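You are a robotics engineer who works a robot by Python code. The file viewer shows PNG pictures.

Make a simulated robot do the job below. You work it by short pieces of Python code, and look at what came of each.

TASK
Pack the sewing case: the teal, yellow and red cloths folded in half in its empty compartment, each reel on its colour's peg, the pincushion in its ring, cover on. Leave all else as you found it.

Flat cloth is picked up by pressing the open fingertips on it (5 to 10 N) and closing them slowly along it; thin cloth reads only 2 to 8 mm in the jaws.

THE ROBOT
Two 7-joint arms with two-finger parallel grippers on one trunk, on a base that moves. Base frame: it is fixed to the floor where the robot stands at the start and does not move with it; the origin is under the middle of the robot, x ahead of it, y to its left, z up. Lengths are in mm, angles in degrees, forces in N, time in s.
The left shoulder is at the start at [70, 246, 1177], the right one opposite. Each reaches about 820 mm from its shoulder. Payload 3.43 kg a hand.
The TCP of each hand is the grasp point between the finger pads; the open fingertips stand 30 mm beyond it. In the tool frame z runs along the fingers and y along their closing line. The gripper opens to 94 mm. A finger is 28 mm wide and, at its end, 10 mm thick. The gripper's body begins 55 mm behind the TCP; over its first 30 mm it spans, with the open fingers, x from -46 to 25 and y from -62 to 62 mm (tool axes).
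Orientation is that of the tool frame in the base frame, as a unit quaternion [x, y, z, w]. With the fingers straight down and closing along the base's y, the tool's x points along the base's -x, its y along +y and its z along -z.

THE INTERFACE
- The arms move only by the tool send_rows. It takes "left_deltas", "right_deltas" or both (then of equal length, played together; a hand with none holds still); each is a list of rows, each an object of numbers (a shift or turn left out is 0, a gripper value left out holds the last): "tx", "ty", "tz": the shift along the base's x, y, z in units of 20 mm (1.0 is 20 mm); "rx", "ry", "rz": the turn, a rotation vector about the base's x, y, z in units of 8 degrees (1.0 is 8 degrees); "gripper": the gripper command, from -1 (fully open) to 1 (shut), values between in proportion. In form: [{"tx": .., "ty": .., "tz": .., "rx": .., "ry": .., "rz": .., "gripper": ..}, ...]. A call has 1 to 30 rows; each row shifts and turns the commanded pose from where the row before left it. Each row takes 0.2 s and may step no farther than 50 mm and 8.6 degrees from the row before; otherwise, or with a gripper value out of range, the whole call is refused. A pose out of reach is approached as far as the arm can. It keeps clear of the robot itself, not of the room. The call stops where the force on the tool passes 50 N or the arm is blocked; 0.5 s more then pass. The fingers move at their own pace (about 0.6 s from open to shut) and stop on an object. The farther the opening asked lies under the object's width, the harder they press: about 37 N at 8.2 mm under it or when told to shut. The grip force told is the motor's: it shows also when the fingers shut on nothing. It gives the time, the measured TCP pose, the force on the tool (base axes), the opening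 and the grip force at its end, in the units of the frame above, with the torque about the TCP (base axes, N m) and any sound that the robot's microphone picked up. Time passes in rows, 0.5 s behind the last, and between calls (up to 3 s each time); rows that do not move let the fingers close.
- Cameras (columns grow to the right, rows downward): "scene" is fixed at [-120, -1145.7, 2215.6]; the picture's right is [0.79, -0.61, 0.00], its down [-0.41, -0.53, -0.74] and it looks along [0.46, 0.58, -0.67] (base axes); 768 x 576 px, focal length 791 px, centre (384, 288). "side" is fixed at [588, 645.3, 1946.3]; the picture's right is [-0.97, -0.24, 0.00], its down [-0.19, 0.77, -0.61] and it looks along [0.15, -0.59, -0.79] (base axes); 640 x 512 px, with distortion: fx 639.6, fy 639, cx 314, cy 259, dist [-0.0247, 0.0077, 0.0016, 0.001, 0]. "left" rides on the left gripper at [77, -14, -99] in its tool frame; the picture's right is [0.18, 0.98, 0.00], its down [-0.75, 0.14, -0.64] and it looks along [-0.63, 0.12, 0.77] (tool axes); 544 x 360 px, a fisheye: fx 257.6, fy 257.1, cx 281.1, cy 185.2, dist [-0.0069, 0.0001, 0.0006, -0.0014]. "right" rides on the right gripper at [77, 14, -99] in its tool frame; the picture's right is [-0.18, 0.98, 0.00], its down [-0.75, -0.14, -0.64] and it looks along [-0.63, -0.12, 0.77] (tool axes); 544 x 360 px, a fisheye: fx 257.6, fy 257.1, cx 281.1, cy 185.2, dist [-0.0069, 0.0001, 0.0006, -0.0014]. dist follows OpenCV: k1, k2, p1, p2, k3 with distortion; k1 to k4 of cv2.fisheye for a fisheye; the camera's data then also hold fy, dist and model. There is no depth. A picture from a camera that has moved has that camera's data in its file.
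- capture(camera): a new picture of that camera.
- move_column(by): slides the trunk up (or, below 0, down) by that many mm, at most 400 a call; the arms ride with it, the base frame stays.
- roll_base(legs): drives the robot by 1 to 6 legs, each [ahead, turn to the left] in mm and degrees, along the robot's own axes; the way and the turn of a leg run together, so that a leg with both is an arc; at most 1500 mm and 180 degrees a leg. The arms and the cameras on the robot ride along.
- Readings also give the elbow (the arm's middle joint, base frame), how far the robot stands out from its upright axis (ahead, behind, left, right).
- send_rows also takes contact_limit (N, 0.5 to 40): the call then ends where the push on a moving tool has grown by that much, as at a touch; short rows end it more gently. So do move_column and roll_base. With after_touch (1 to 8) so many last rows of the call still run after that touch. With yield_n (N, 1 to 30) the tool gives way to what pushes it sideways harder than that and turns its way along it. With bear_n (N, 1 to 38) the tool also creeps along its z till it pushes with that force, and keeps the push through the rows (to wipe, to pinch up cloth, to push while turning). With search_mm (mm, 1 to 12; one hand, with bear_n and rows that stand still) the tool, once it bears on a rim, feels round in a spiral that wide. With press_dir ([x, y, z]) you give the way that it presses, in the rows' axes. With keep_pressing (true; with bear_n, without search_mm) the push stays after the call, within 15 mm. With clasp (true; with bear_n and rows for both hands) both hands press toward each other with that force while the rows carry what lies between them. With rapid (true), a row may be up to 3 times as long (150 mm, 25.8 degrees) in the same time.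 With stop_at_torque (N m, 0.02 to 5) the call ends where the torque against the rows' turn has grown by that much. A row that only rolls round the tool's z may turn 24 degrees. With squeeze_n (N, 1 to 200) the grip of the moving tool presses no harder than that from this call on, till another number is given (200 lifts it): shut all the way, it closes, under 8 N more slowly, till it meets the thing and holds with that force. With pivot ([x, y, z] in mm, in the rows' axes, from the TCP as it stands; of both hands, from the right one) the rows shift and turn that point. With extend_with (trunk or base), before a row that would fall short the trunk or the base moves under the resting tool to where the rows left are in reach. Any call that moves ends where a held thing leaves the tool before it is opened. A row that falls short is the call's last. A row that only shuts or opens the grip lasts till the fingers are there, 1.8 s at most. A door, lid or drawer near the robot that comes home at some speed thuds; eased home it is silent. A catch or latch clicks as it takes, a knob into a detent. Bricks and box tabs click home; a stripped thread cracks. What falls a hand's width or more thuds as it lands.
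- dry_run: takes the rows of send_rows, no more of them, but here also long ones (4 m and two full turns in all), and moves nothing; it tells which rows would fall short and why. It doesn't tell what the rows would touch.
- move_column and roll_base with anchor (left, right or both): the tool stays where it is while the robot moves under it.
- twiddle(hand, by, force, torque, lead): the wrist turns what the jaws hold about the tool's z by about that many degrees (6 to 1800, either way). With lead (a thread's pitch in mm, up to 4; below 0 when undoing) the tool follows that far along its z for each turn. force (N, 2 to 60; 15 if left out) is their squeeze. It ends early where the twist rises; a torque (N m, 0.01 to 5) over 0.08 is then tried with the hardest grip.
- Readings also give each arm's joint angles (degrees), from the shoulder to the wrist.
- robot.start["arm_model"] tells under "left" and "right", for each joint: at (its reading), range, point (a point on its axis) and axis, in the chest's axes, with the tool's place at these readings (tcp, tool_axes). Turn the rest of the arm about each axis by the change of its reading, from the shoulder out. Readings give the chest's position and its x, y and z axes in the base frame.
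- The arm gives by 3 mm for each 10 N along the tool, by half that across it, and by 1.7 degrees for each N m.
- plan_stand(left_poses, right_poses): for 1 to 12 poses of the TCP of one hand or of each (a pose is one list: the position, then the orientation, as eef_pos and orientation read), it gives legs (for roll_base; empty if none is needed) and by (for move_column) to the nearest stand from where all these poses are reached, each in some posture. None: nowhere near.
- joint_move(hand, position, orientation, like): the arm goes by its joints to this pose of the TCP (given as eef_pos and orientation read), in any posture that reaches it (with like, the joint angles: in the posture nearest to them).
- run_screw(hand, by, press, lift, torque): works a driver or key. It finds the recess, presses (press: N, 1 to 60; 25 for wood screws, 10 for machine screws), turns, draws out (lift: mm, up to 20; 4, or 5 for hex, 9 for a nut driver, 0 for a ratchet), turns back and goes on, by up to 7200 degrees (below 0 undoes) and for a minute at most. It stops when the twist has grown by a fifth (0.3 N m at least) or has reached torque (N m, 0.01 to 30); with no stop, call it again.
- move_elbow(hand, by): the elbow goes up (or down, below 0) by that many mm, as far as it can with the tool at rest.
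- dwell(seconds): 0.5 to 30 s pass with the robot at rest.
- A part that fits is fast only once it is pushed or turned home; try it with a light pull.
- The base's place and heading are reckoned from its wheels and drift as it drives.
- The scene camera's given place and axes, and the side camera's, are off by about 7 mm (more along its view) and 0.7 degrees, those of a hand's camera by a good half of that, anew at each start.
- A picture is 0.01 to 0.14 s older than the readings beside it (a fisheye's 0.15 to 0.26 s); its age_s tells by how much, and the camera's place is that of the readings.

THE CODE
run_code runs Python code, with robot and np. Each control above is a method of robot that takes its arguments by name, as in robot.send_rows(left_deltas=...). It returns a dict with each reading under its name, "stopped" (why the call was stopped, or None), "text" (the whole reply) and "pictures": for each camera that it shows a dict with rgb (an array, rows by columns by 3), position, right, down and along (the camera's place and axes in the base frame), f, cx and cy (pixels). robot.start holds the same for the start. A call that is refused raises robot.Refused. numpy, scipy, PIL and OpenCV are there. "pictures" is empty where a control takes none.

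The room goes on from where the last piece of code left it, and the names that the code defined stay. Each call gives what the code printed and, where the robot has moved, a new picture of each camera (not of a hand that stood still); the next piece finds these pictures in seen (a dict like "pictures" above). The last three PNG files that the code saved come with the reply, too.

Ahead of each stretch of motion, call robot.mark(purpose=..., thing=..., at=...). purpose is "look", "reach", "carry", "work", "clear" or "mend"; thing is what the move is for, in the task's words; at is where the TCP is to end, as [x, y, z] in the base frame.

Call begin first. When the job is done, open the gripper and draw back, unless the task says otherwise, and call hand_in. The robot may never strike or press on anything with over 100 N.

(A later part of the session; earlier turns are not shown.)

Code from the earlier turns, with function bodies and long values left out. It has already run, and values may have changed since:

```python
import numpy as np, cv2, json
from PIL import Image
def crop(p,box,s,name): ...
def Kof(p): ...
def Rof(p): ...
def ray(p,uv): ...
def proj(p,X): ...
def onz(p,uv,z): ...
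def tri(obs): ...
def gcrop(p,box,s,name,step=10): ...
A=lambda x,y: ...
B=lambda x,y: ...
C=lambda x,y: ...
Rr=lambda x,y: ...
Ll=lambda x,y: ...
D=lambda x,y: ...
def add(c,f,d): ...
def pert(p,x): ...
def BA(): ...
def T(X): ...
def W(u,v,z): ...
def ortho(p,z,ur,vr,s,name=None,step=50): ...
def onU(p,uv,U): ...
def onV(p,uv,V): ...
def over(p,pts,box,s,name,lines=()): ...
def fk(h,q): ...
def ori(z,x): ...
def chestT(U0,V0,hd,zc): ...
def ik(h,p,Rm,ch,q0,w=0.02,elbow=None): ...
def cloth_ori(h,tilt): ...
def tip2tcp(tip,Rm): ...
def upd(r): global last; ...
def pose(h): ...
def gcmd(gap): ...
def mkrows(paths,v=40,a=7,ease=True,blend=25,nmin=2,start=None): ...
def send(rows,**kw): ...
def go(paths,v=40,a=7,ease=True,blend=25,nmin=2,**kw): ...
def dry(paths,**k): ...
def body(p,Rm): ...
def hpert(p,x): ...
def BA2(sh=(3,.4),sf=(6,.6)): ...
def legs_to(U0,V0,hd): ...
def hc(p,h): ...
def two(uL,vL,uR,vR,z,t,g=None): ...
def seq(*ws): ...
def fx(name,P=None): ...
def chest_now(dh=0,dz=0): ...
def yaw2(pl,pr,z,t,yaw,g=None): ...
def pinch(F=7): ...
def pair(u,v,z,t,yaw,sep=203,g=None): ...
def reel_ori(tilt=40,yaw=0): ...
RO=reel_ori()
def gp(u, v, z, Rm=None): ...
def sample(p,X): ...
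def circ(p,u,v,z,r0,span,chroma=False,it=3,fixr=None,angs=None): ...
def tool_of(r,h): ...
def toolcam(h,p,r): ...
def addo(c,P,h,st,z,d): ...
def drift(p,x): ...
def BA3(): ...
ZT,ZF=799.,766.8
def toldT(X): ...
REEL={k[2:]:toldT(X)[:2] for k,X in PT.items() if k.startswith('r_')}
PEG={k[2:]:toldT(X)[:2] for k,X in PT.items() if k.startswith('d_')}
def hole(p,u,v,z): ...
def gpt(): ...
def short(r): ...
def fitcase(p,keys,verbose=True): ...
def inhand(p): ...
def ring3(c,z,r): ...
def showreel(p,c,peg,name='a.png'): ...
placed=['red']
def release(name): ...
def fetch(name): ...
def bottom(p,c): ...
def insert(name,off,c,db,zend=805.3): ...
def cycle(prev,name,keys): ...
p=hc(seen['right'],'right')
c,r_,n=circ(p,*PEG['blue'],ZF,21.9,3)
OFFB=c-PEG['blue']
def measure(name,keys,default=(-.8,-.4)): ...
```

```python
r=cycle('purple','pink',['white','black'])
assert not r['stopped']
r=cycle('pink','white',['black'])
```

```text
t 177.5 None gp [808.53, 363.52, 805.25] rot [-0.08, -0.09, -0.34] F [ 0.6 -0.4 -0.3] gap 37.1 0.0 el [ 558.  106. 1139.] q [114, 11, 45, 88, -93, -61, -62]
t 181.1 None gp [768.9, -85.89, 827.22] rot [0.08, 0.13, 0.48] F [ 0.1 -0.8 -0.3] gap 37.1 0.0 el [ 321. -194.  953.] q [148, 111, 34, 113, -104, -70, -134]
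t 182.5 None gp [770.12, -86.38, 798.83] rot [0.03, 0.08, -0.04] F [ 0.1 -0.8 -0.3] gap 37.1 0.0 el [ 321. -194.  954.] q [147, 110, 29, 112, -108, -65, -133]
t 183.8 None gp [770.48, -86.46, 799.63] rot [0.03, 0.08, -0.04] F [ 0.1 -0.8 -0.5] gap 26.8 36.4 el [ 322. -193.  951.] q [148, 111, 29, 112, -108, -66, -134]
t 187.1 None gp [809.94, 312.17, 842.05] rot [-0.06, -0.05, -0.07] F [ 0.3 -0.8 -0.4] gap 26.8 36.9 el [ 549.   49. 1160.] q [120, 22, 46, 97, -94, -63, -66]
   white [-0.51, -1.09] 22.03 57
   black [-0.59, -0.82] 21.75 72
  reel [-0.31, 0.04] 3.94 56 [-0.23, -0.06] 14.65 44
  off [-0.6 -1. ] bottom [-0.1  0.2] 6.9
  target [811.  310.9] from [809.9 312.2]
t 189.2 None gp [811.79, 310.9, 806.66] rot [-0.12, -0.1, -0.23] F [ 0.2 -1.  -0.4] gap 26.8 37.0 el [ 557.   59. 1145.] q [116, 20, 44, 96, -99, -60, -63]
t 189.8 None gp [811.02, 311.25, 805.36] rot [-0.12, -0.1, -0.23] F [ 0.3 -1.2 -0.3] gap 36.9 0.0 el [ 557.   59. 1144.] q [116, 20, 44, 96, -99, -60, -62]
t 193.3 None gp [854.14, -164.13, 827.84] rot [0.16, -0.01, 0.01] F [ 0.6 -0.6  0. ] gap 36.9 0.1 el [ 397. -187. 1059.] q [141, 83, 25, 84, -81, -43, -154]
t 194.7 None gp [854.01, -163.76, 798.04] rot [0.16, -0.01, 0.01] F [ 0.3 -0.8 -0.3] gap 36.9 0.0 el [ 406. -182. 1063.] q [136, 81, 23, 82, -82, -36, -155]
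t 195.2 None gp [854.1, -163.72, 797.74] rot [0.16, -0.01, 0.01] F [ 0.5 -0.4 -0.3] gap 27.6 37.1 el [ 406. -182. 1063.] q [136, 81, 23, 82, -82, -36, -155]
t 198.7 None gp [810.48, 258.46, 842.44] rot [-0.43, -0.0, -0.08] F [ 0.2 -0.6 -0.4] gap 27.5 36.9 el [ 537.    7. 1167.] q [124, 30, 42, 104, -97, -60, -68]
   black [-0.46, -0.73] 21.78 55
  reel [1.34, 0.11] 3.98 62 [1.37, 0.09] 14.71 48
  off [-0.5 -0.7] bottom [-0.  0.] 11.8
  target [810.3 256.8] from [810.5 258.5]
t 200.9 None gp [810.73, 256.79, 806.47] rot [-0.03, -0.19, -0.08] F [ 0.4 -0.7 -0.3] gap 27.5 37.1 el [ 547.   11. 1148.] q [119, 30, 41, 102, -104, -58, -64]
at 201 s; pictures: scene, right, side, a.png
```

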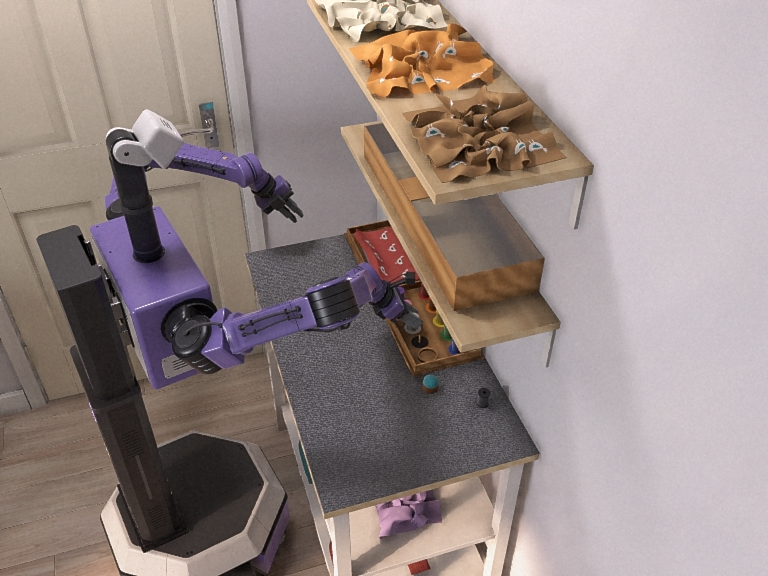

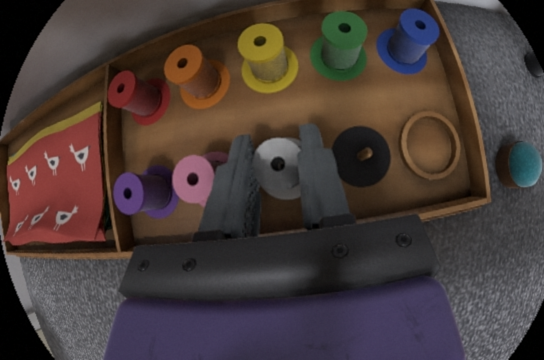

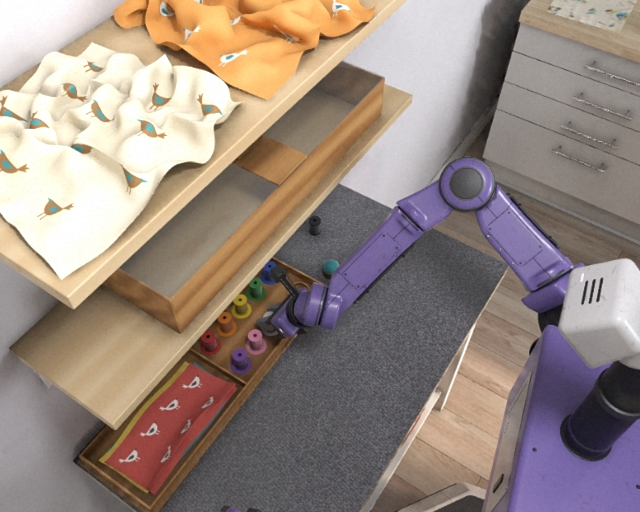

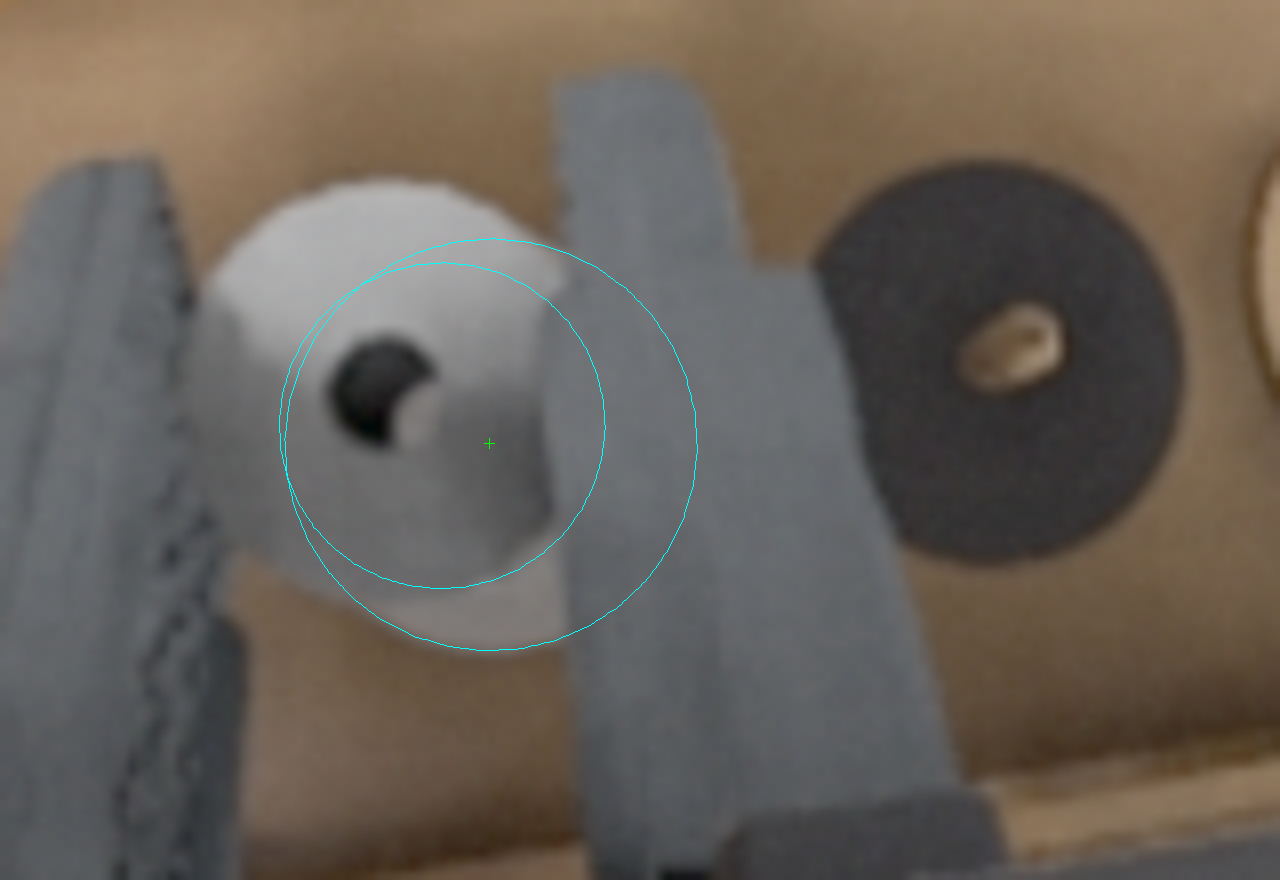

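```python
P15=dict(seen)
p=hc(P15['right'],'right'); print('black',circ(p,*PEG['black'],ZF,21.9,3)[0]-PEG['black'])
release('white'); placed.append('white'); fetch('black')
p=hc(robot.capture(camera='right')['pictures']['right'],'right'); c,c2=inhand(p); db,q=bottom(p,c); print(db,q); showreel(p,c,PEG['black']+[-.5,-.7])
ortho(hc(P15['right'],'right'),774,(750,860),(20,230),6,'b.png',step=10)
ortho(p,774,(750,860),(20,230),6,'c.png',step=10);
```

```text
black [-0.3 -1.6]
t 201.5 None gp [810.5, 256.02, 806.09] rot [0.13, 0.36, -0.1] F [ 0.5 -0.8  0. ] gap 37.5 0.0 el [ 546.   10. 1148.] q [119, 30, 41, 102, -103, -58, -65]
t 204.4 None gp [888.65, -26.62, 825.4] rot [0.14, -0.38, 0.22] F [-0.  -0.8 -0.1] gap 37.5 0.1 el [ 466. -137. 1108.] q [128, 63, 30, 89, -94, -38, -123]
t 205.7 None gp [889.5, -26.26, 798.85] rot [-0.24, -0.08, 0.11] F [ 0.4 -0.8  0.2] gap 37.5 0.0 el [ 476. -129. 1104.] q [124, 61, 29, 88, -97, -34, -120]
t 206.3 None gp [889.63, -26.32, 798.75] rot [-0.24, -0.08, 0.11] F [ 0.3 -0.8 -0.1] gap 27.2 36.6 el [ 476. -129. 1104.] q [124, 61, 29, 88, -97, -34, -120]
t 208.9 None gp [811.99, 203.98, 843.13] rot [0.03, 0.08, -0.04] F [ 0.4 -0.8 -0.7] gap 27.2 36.7 el [ 519.  -38. 1166.] q [128, 39, 37, 108, -101, -56, -73]
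  reel [0.38, -0.04] 4.11 70 [0.52, -0.04] 14.47 45
[-0.6  0.5] 1.3517191514745583
at 209 s; pictures: scene, right, side, a.png, b.png, c.png
```

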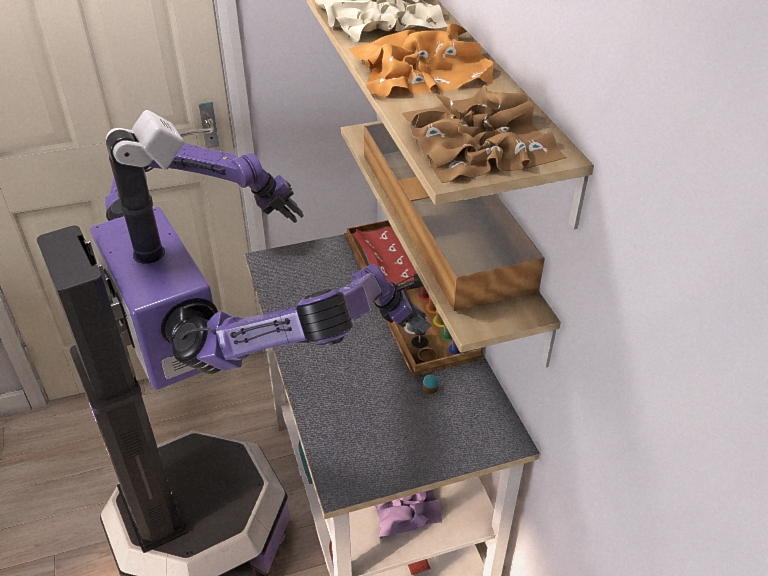

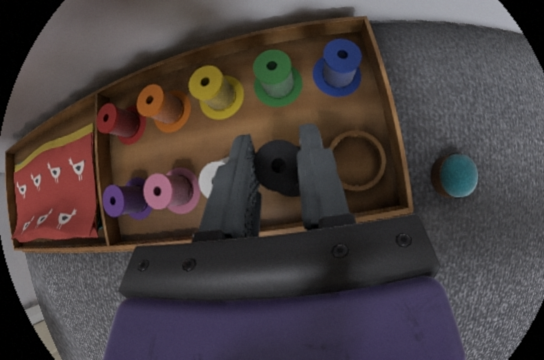

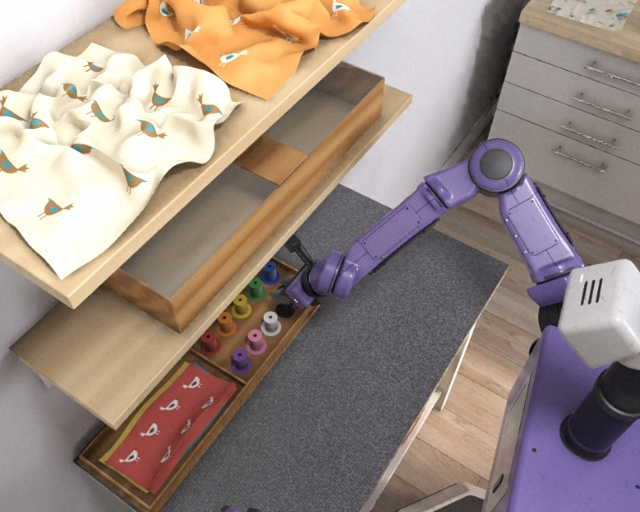

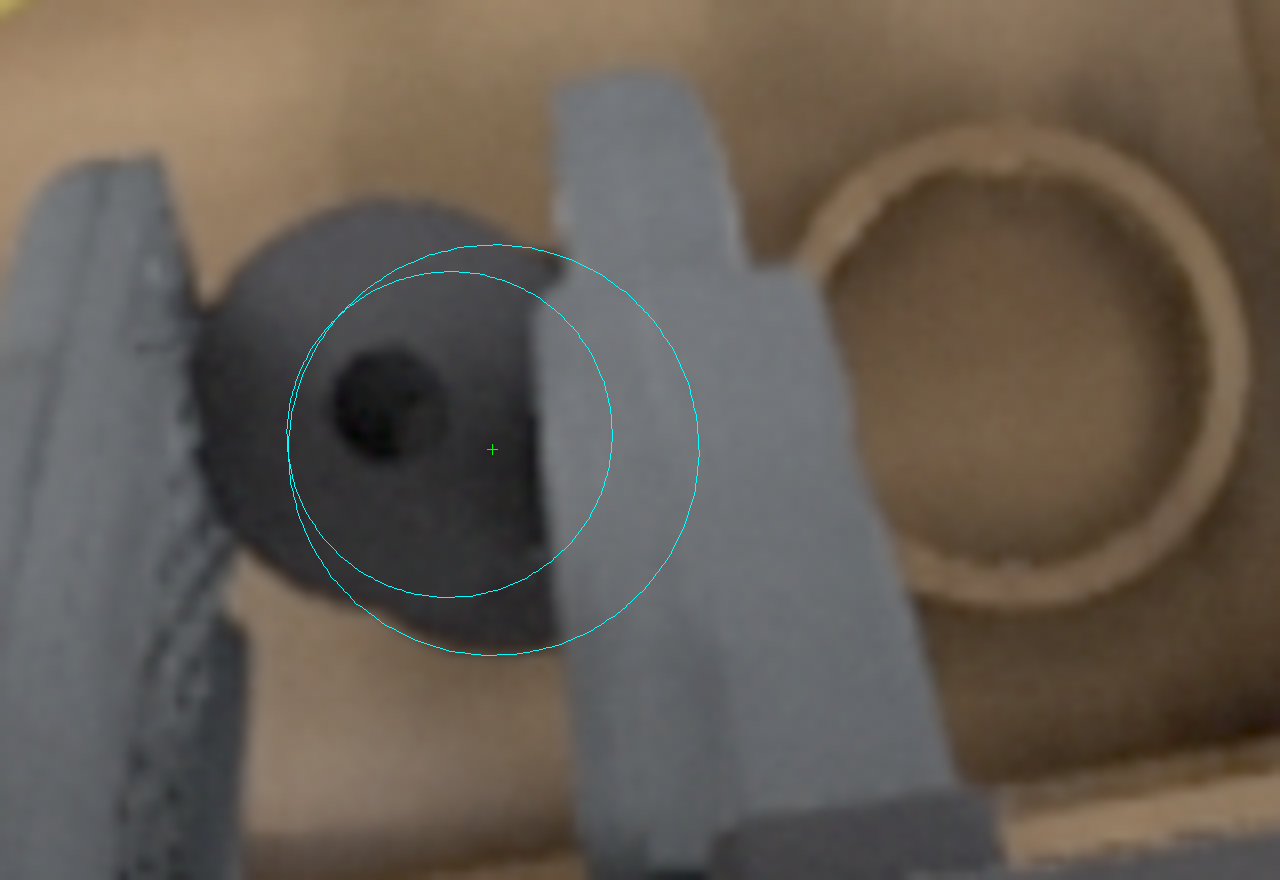

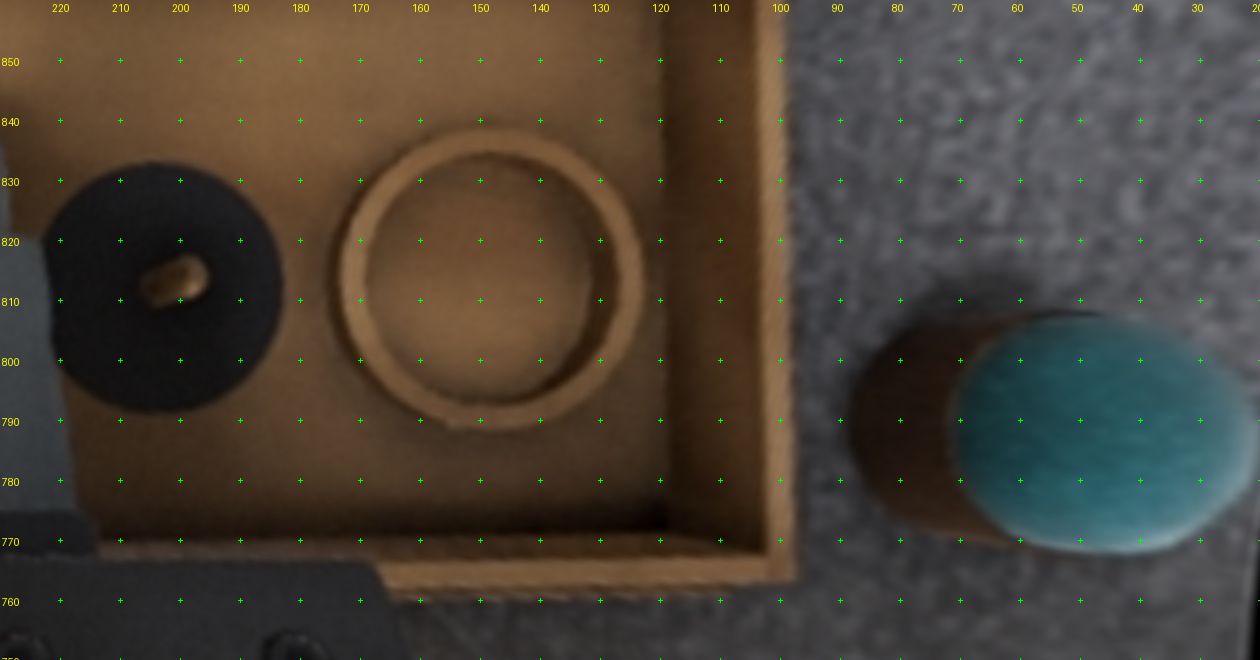

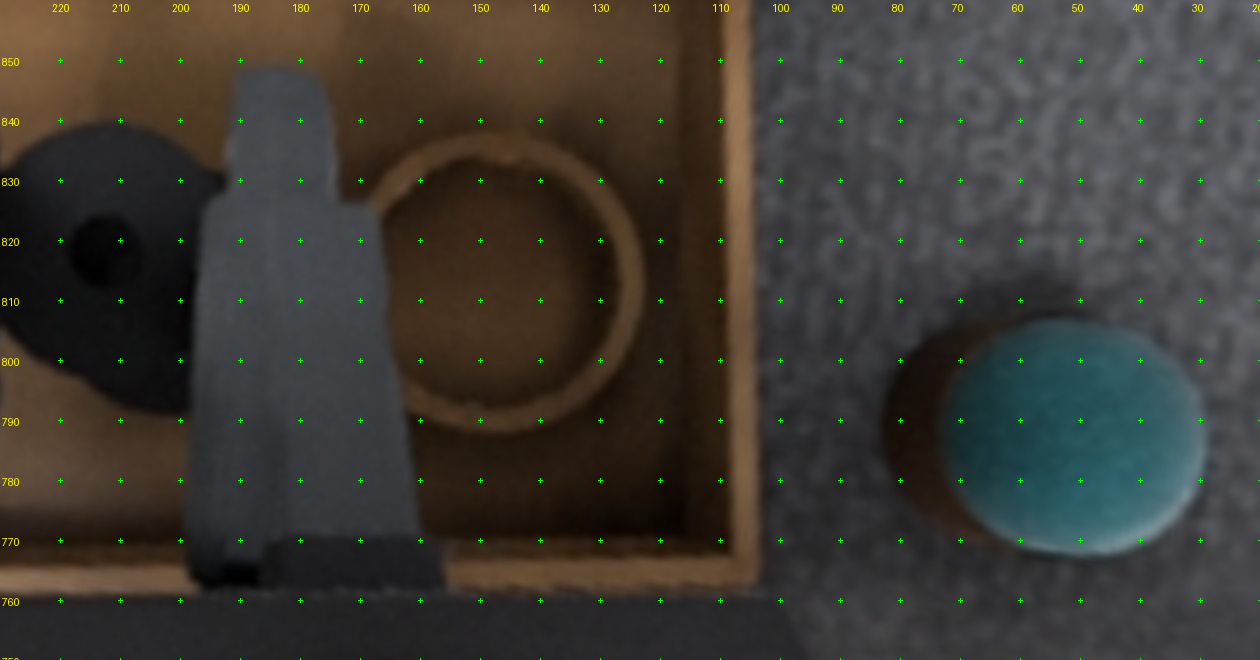

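```python
r=insert('black',np.array([-.3,-1.0]),(c+c2)/2,np.zeros(2),806.3)
assert gpt()[2]<809 and not r['stopped']
RP=reel_ori(40,55); g=gpt()
path={'right':[(gp(g[0],g[1],846),RO),(gp(795,110,846,reel_ori(40,35)),reel_ori(40,35),50),(gp(788,56.3,828,RP),RP,50)]}
dry(path,v=35,blend=12)
release('black'); placed.append('black')
robot.mark(purpose='reach',thing='pincushion',at=gp(788,56.3,790.5,RP).tolist())
r=go({'right':[(gp(g[0],g[1],846),RO,37)]+path['right'][1:]},v=35,blend=12)
```

```text
target [812.1 202.8] from [812. 204.]
t 211.3 None gp [812.6, 203.25, 806.85] rot [0.05, -0.03, -0.03] F [ 0.6 -0.6  1.4] gap 27.2 36.9 el [ 530.  -30. 1151.] q [123, 37, 36, 107, -108, -54, -68]
11 rows: right hand would fall short: row 9, 10, 11 (row 9: joint 7 at its end (1 is at the shoulder); short by 18.0 mm and 6.0 degrees; another posture of the arm reaches the last pose; with extend_with the robot looks for a place from which the rows are in reach)
t 211.8 None gp [812.28, 202.42, 805.44] rot [0.12, -0.01, 0.12] F [ 0.2 -0.3 -0.4] gap 37.2 0.0 el [ 530.  -30. 1151.] q [123, 38, 36, 107, -108, -54, -68]
t 214.5 None gp [792.41, 91.89, 839.94] rot [0.03, -0.0, 41.78] F [-1.3  0.1 -0.4] gap 50.2 0.2 el [ 418. -178. 1047.] q [105, 81, 67, 108, -75, -48, -172]
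at 214 s; pictures: scene, right, side
```

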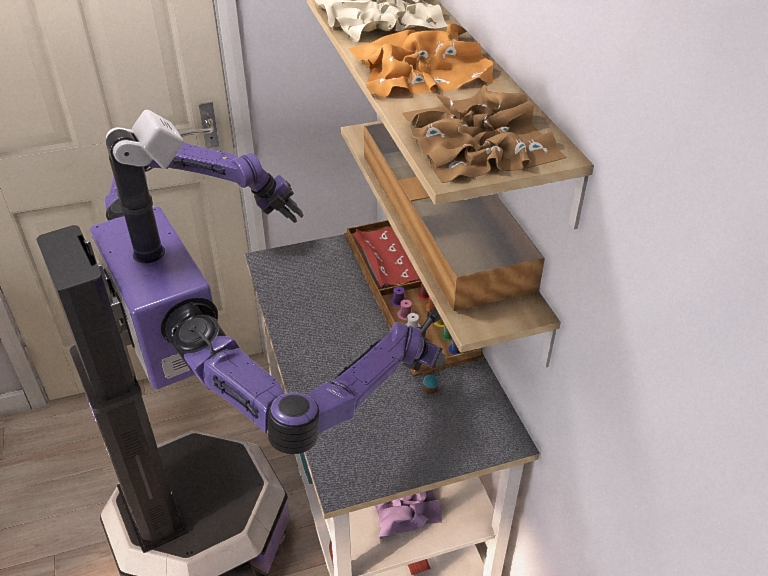

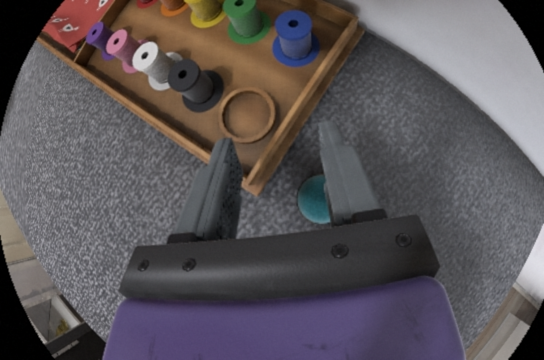

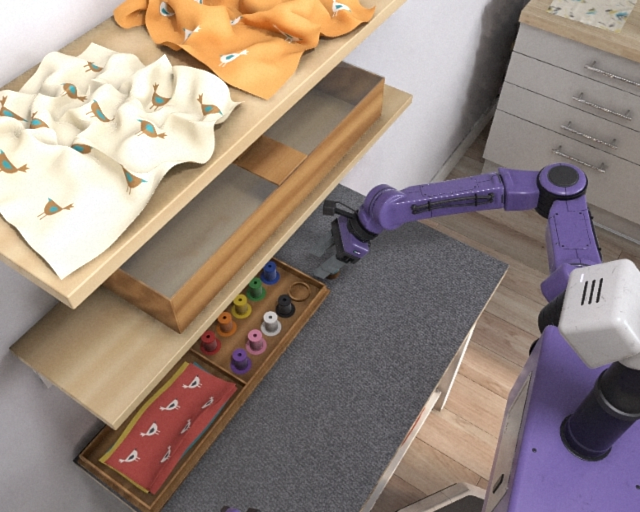

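```python
P16=dict(seen); p=hc(P16['right'],'right')
print('ring',circ(p,813.3,148.2,774,25,1.8),circ(p,813.3,148.2,774,21,1.5))
RP=reel_ori(40,25); RQ=reel_ori(40,48)
dry({'right':[(gp(788,56.3,826,RP),RP),(gp(788,56.3,791,RP),RP),(gp(788,56.3,835,RP),RP),(gp(813.3,148.2,835,RQ),RQ),(gp(813.3,148.2,799,RQ),RQ),(gp(813.3,148.2,845,RQ),RQ)]},v=20,blend=10)
ortho(p,777,(750,860),(20,230),6,'c.png',step=10);
```

```text
ring (array([813.6, 149.6]), np.float64(24.9850752450834), 59) (array([813.4, 149.5]), np.float64(21.30441473984093), 63)
17 rows: every row is in reach
at 214 s; pictures: scene, side, c.png
```

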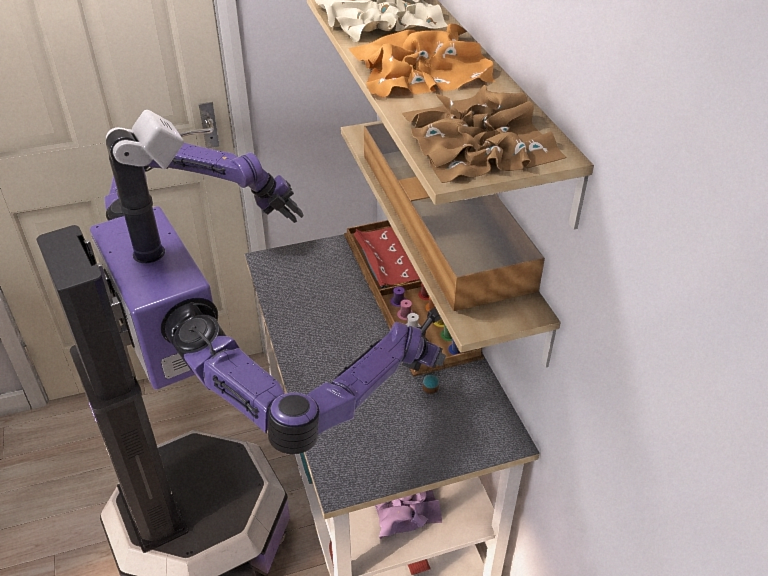

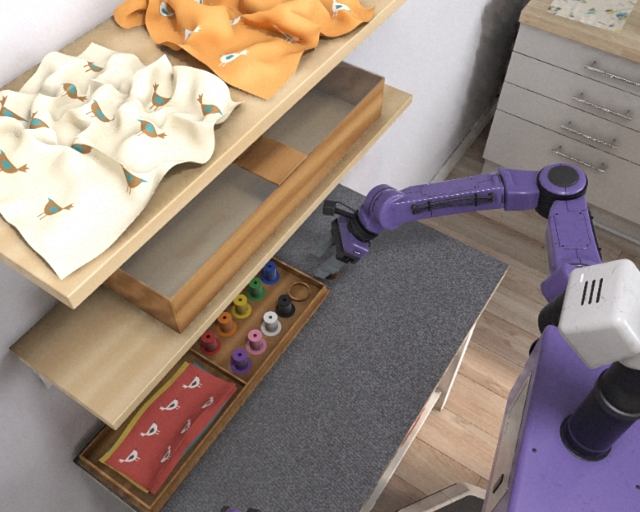

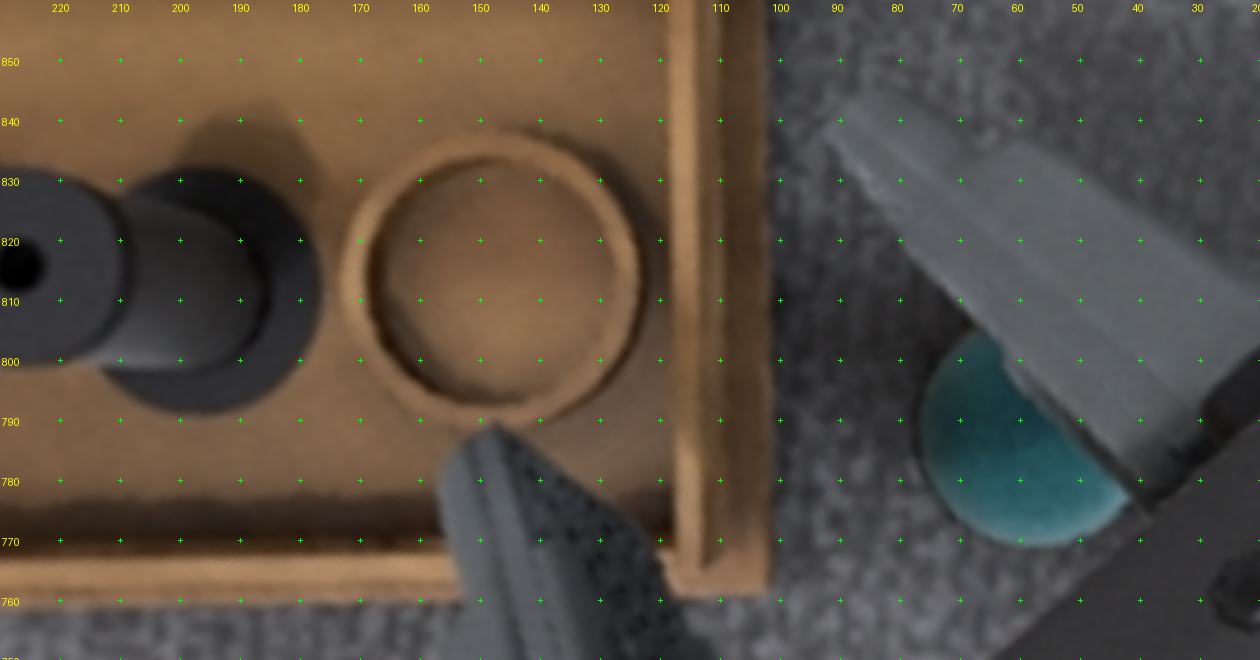

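```python
robot.mark(purpose='reach',thing='pincushion',at=gp(788.3,57.6,791.5,RP).tolist())
r=go({'right':[(gp(788.3,57.6,832,RP),RP,48)]},v=20)
assert np.linalg.norm(gpt()-[788.3,57.6,832])<4
r=go({'right':[(gp(788.3,57.6,791.5,RP),RP)]},v=14)
```

```text
t 216.0 None gp [788.31, 57.02, 832.24] rot [-0.02, -0.03, 25.05] F [-0.7 -0.1 -0.4] gap 47.2 0.0 el [ 398. -188. 1041.] q [106, 86, 65, 113, -93, -50, -145]
t 217.5 None gp [788.43, 57.84, 791.35] rot [0.09, -0.01, 25.09] F [-0.7 -0.6 -0.2] gap 47.2 0.0 el [ 406. -184. 1039.] q [102, 84, 62, 111, -100, -43, -144]
at 217 s; pictures: scene, right, side
```

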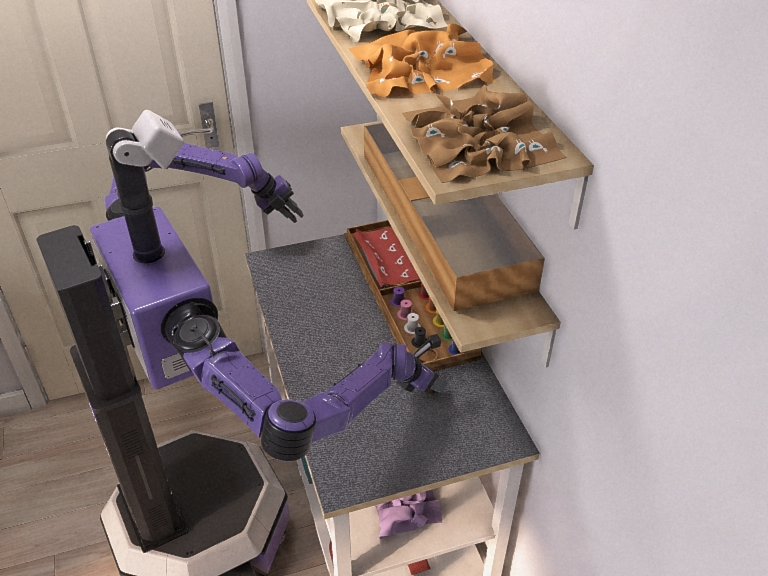

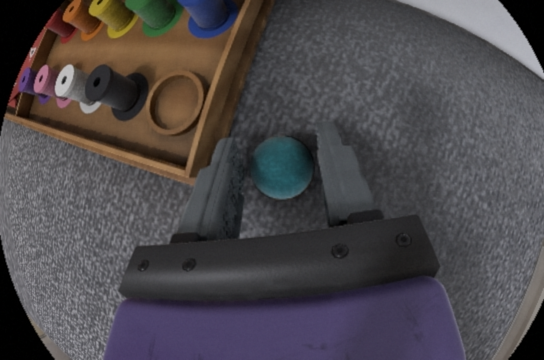

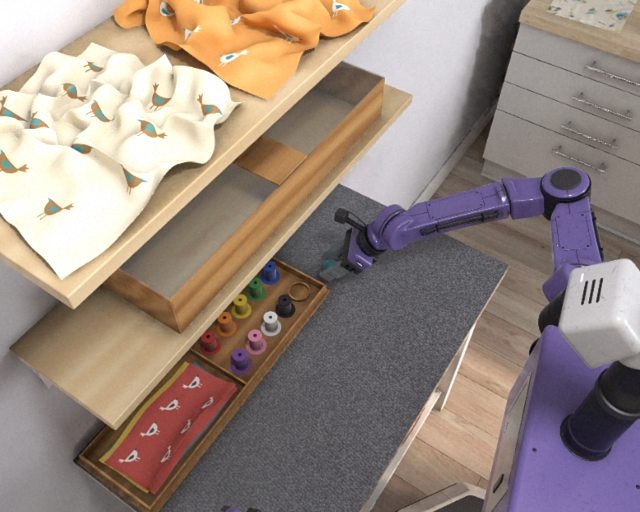

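```python
r=send({'right_deltas':[{'gripper':gcmd(31)}]})
assert r['right_finger_force']>8
robot.mark(purpose='carry',thing='pincushion',at=gp(813.5,149,799,RQ).tolist())
r=go({'right':[(gp(788.3,57.6,840,RP),RP),(gp(813.5,149,838,RQ),RQ),(gp(813.5,149,816,RQ),RQ)]},v=25,a=6,blend=10)
p=hc(robot.capture(camera='right')['pictures']['right'],'right'); g=gpt()
cc=circ(p,g[0],g[1],g[2]-14,19.2,2.5); print(cc[0]-g[:2],cc[1:]); print('ring',circ(p,813.5,149,775,25,2))
q=dict(p); q['rgb']=(255*(p['rgb']/255.)**.6).astype(np.uint8)
over(q,[],(200,105,360,225),8,'a.png',lines=[ring3(cc[0],g[2]-14,cc[1]),ring3(cc[0],g[2]-32.5,19),ring3((813.5,149),775,25)])
```

```text
t 218.2 None gp [788.47, 57.75, 791.15] rot [0.09, -0.01, 25.09] F [-0.6 -0.6 -0.1] gap 38.4 36.7 el [ 406. -184. 1039.] q [102, 84, 62, 111, -100, -43, -144]
t 222.2 None gp [813.44, 148.93, 815.89] rot [-0.4, 0.23, 47.63] F [-1.3 -0.   0. ] gap 38.3 36.4 el [ 506.   37. 1226.] q [138, 18, -7, 100, -120, 29, -122]
[-0.1  0.9] (np.float64(19.535291451454103), 47)
ring (array([812.9, 152.5]), np.float64(23.7386963530858), 47)
at 222 s; pictures: scene, right, side, a.png
```

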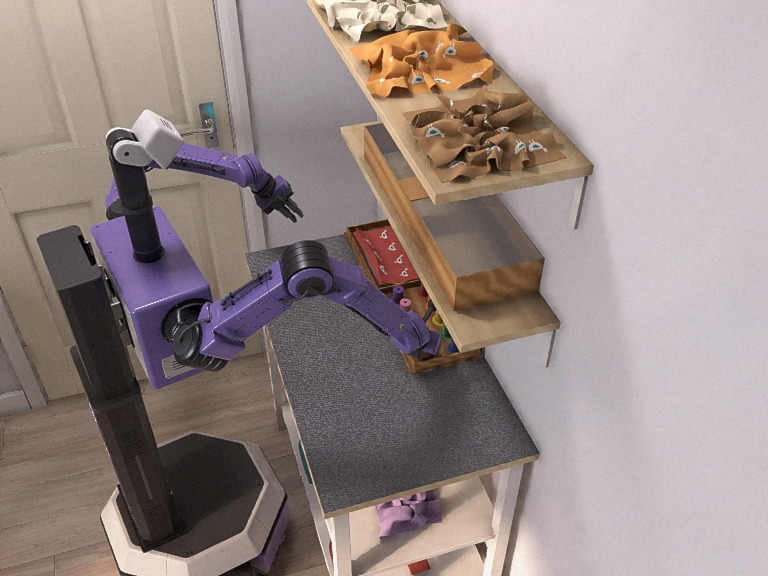

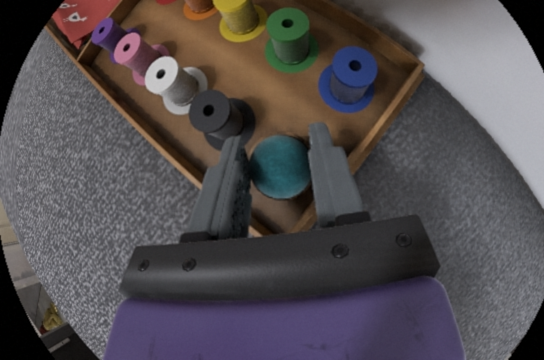

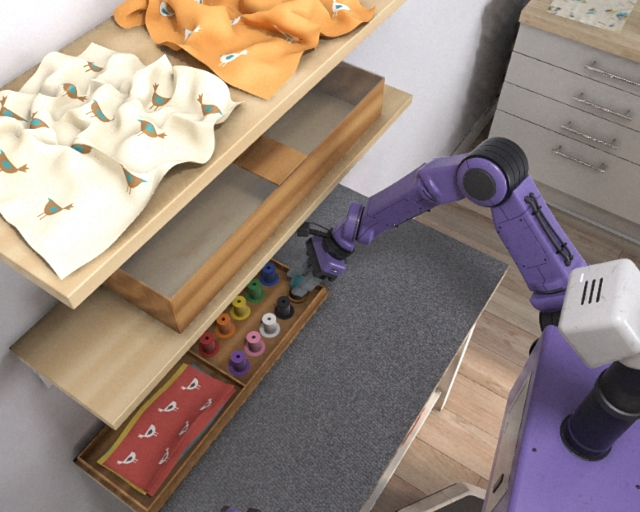

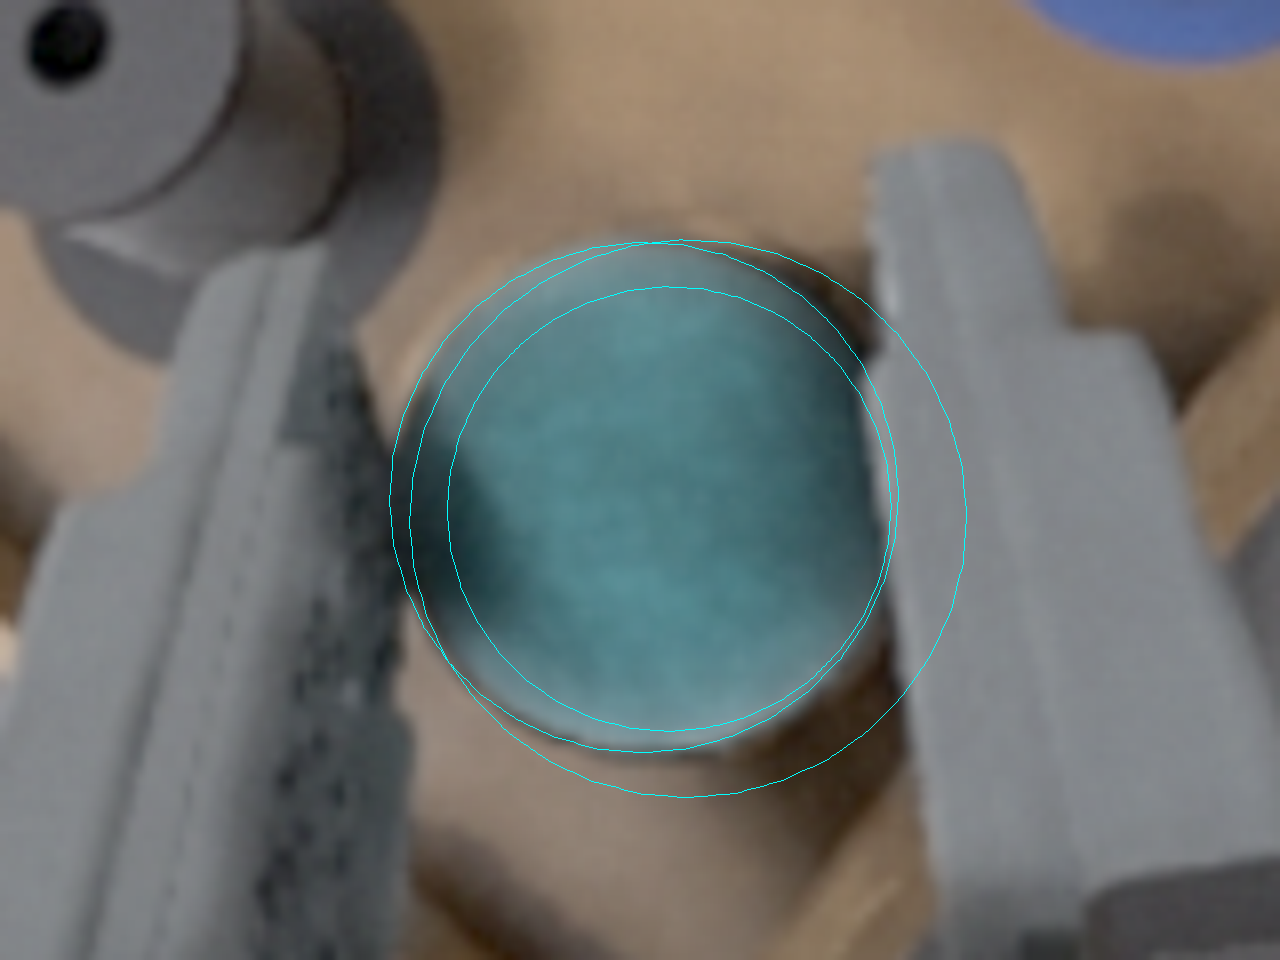

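```python
P17=dict(seen); p=hc(P17['right'],'right')
for nm,P in(('before',P16),('now',P17)):
    pp=hc(P['right'],'right'); print(nm)
    for k in('blue','green','yellow'):
        c,r_,n=circ(pp,*(PEG[k]+[0,2]),ZF,21.9,5,it=4,fixr=21.9); print('  ',k,c-PEG[k],n)
    for k in('black','white','blue','green'):
        c,r_,n=circ(pp,*(PEG[k]+[0,2]),806.5,3.9,5,it=4); print('   hole',k,c-PEG[k],round(r_,1),n)
ortho(fx('side',P17),775,(730,960),(90,720),2.2,'a.png',step=20)
ortho(fx('side',P16),775,(730,960),(90,720),2.2,'b.png',step=20)
Image.fromarray(np.vstack([np.array(Image.open('a.png')),np.array(Image.open('b.png'))])).save('a.png')
ortho(p,788,(750,960),(90,300),5,'b.png',step=10);
```

```text
before
   blue [-0.6  0.1] 53
   green [-0.8 -0.2] 55
   yellow [-1.  -0.6] 39
   hole black [-0.1  0.8] 3.7 72
   hole white [-0.3 -1. ] 3.6 72
   hole blue [-1. -1.] 3.8 72
   hole green [-1.1 -1. ] 3.7 61
now
   blue [-0.1  3.7] 52
   green [0.2 3.8] 51
   yellow [0.2 3.6] 51
   hole black [0.2 4.9] 3.8 72
   hole white [0.4 3.5] 3.8 72
   hole blue [-0.3  2.9] 3.9 72
   hole green [-0.2  3.1] 3.9 72
at 222 s; pictures: a.png, b.png
```

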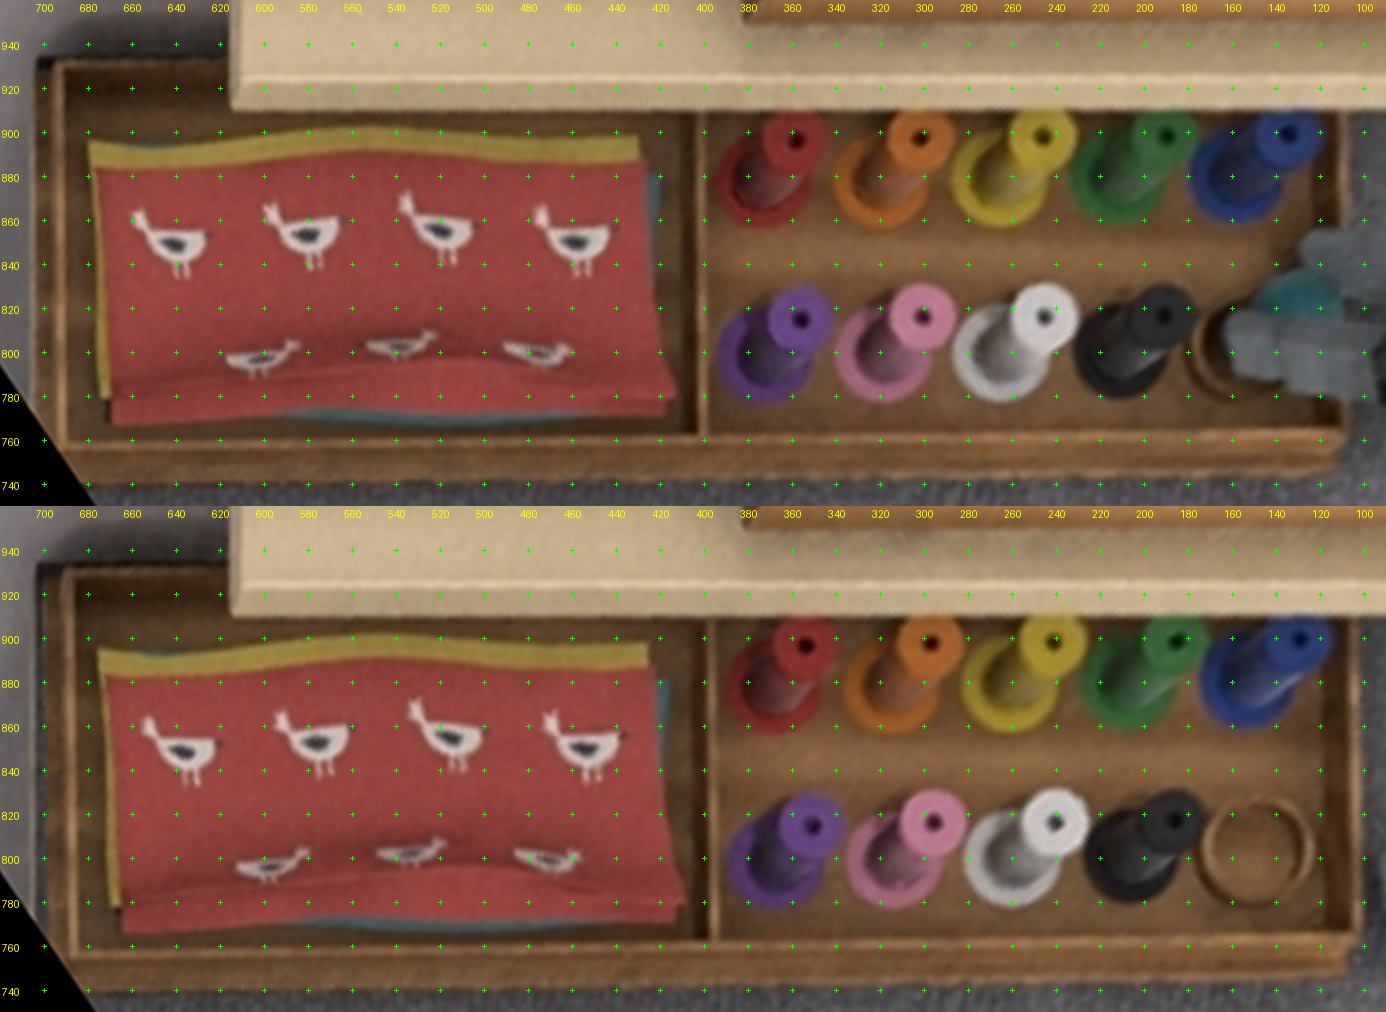

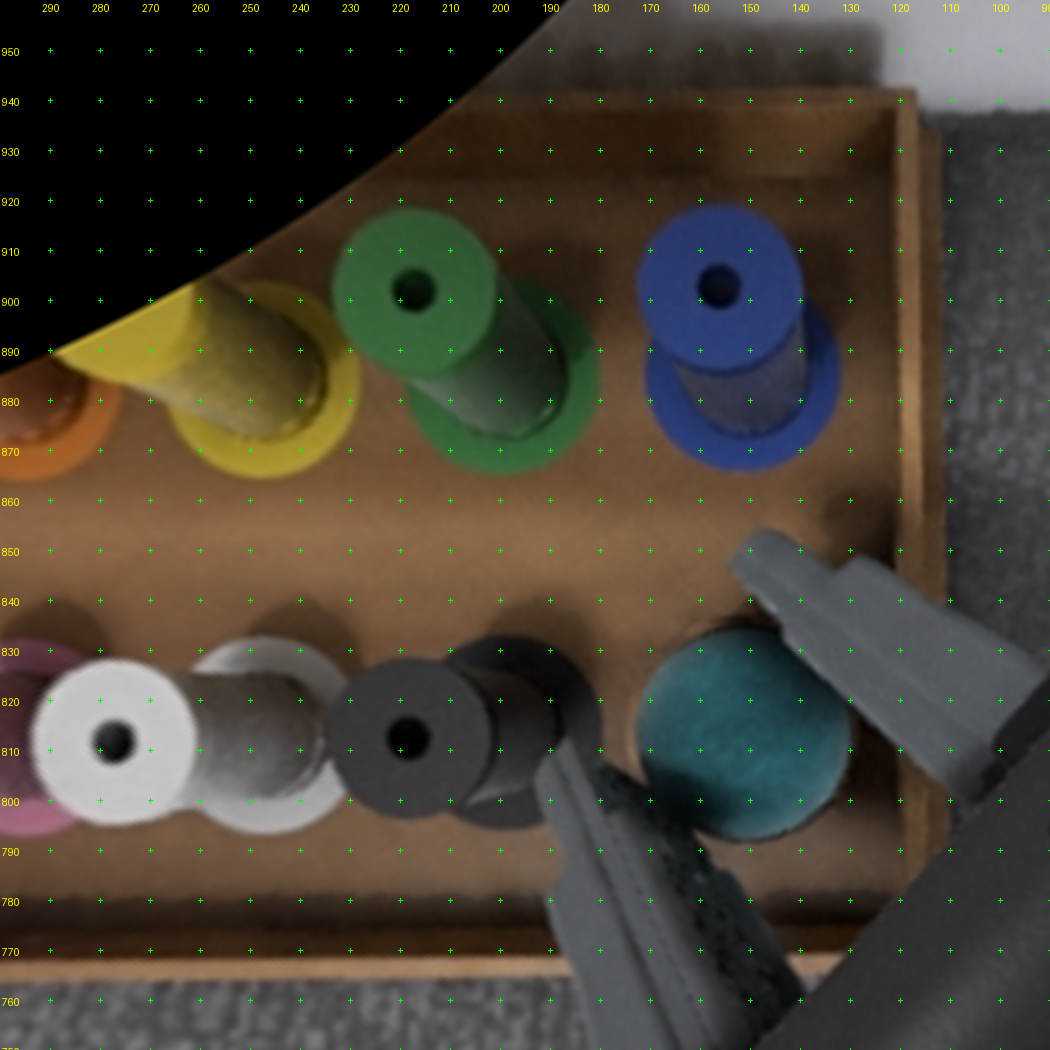

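```python
r=go({'right':[(gp(814.2,152.7,812.5,RQ),RQ),(gp(814.2,152.7,798.3,RQ),RQ)]},v=4,blend=0,contact_limit=4)
```

```text
t 224.0 None gp [814.49, 153.12, 800.08] rot [0.13, -0.25, 48.17] F [-1.4 -0.1  2. ] gap 38.3 36.8 el [ 514.   29. 1213.] q [136, 20, -5, 99, -118, 28, -125]
at 224 s; pictures: scene, right, side
```

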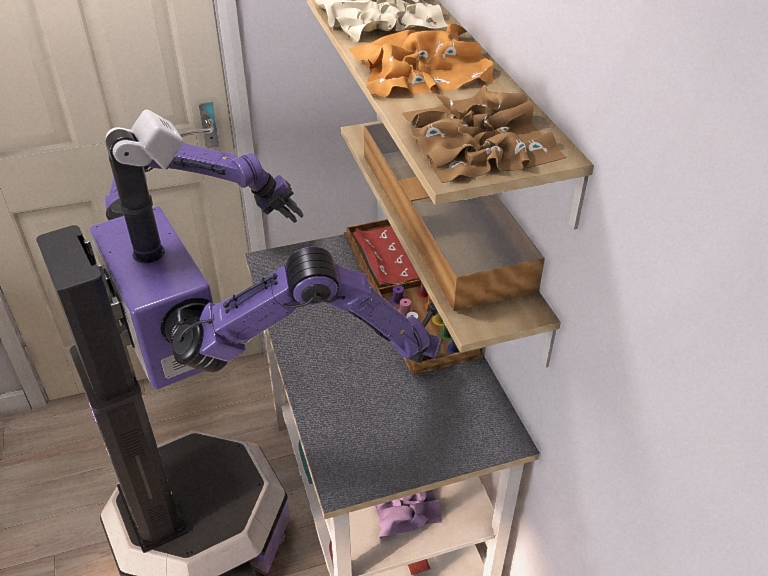

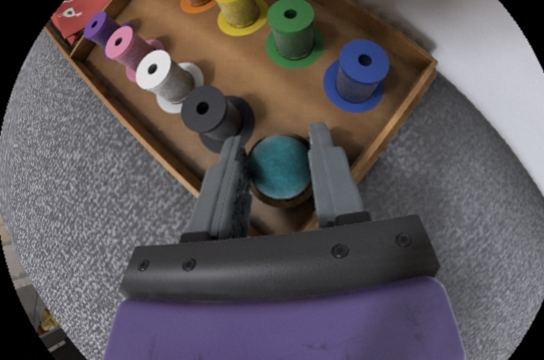

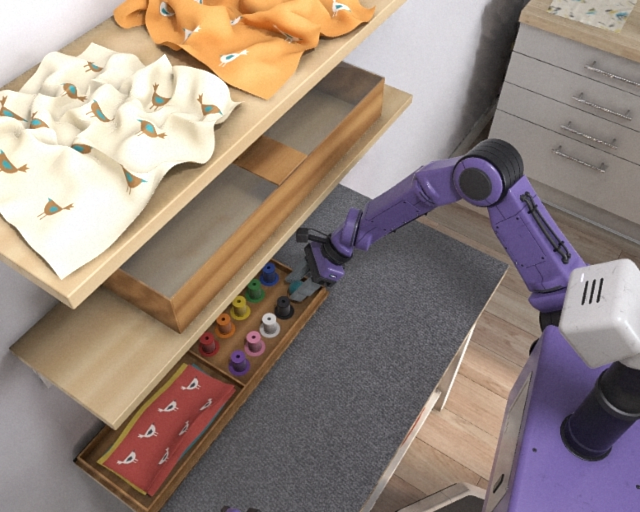

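```python
g=gpt(); Ra=reel_ori(50,20); Rb=reel_ori(60,0)
path={'right':[(gp(g[0],g[1],846,RQ),RQ),(gp(730,140,870,reel_ori(42,40)),reel_ori(42,40)),(gp(670,190,960,Ra),Ra),(gp(660,221,1060,Rb),Rb)]}
dry(path,v=35,blend=14)
robot.mark(purpose='clear',thing='pincushion',at=gp(g[0],g[1],846,RQ).tolist())
r=send({'right_deltas':[{'gripper':gcmd(44),'tz':.1},{'tx':0.}]})
r=go({'right':[(gp(g[0],g[1],850,RQ),RQ)]},v=18)
```

```text
12 rows: right hand would fall short: row 7, 8, 9, 10, 11, 12 (row 7: the arm would meet the robot's body; short by 16.0 mm and 3.0 degrees; another posture of the arm reaches the last pose; with extend_with the robot looks for a place from which the rows are in reach)
t 224.8 None gp [813.64, 153.43, 800.08] rot [0.17, -0.24, 48.07] F [-1.  -0.2  0.3] gap 44.3 0.0 el [ 514.   28. 1214.] q [136, 20, -5, 100, -118, 27, -125]
t 226.4 None gp [814.69, 152.33, 850.48] rot [0.17, -0.24, 48.07] F [-1.5 -0.1 -1. ] gap 44.3 0.0 el [ 491.   50. 1245.] q [142, 14, -10, 101, -123, 34, -118]
at 226 s; pictures: scene, right, side
```

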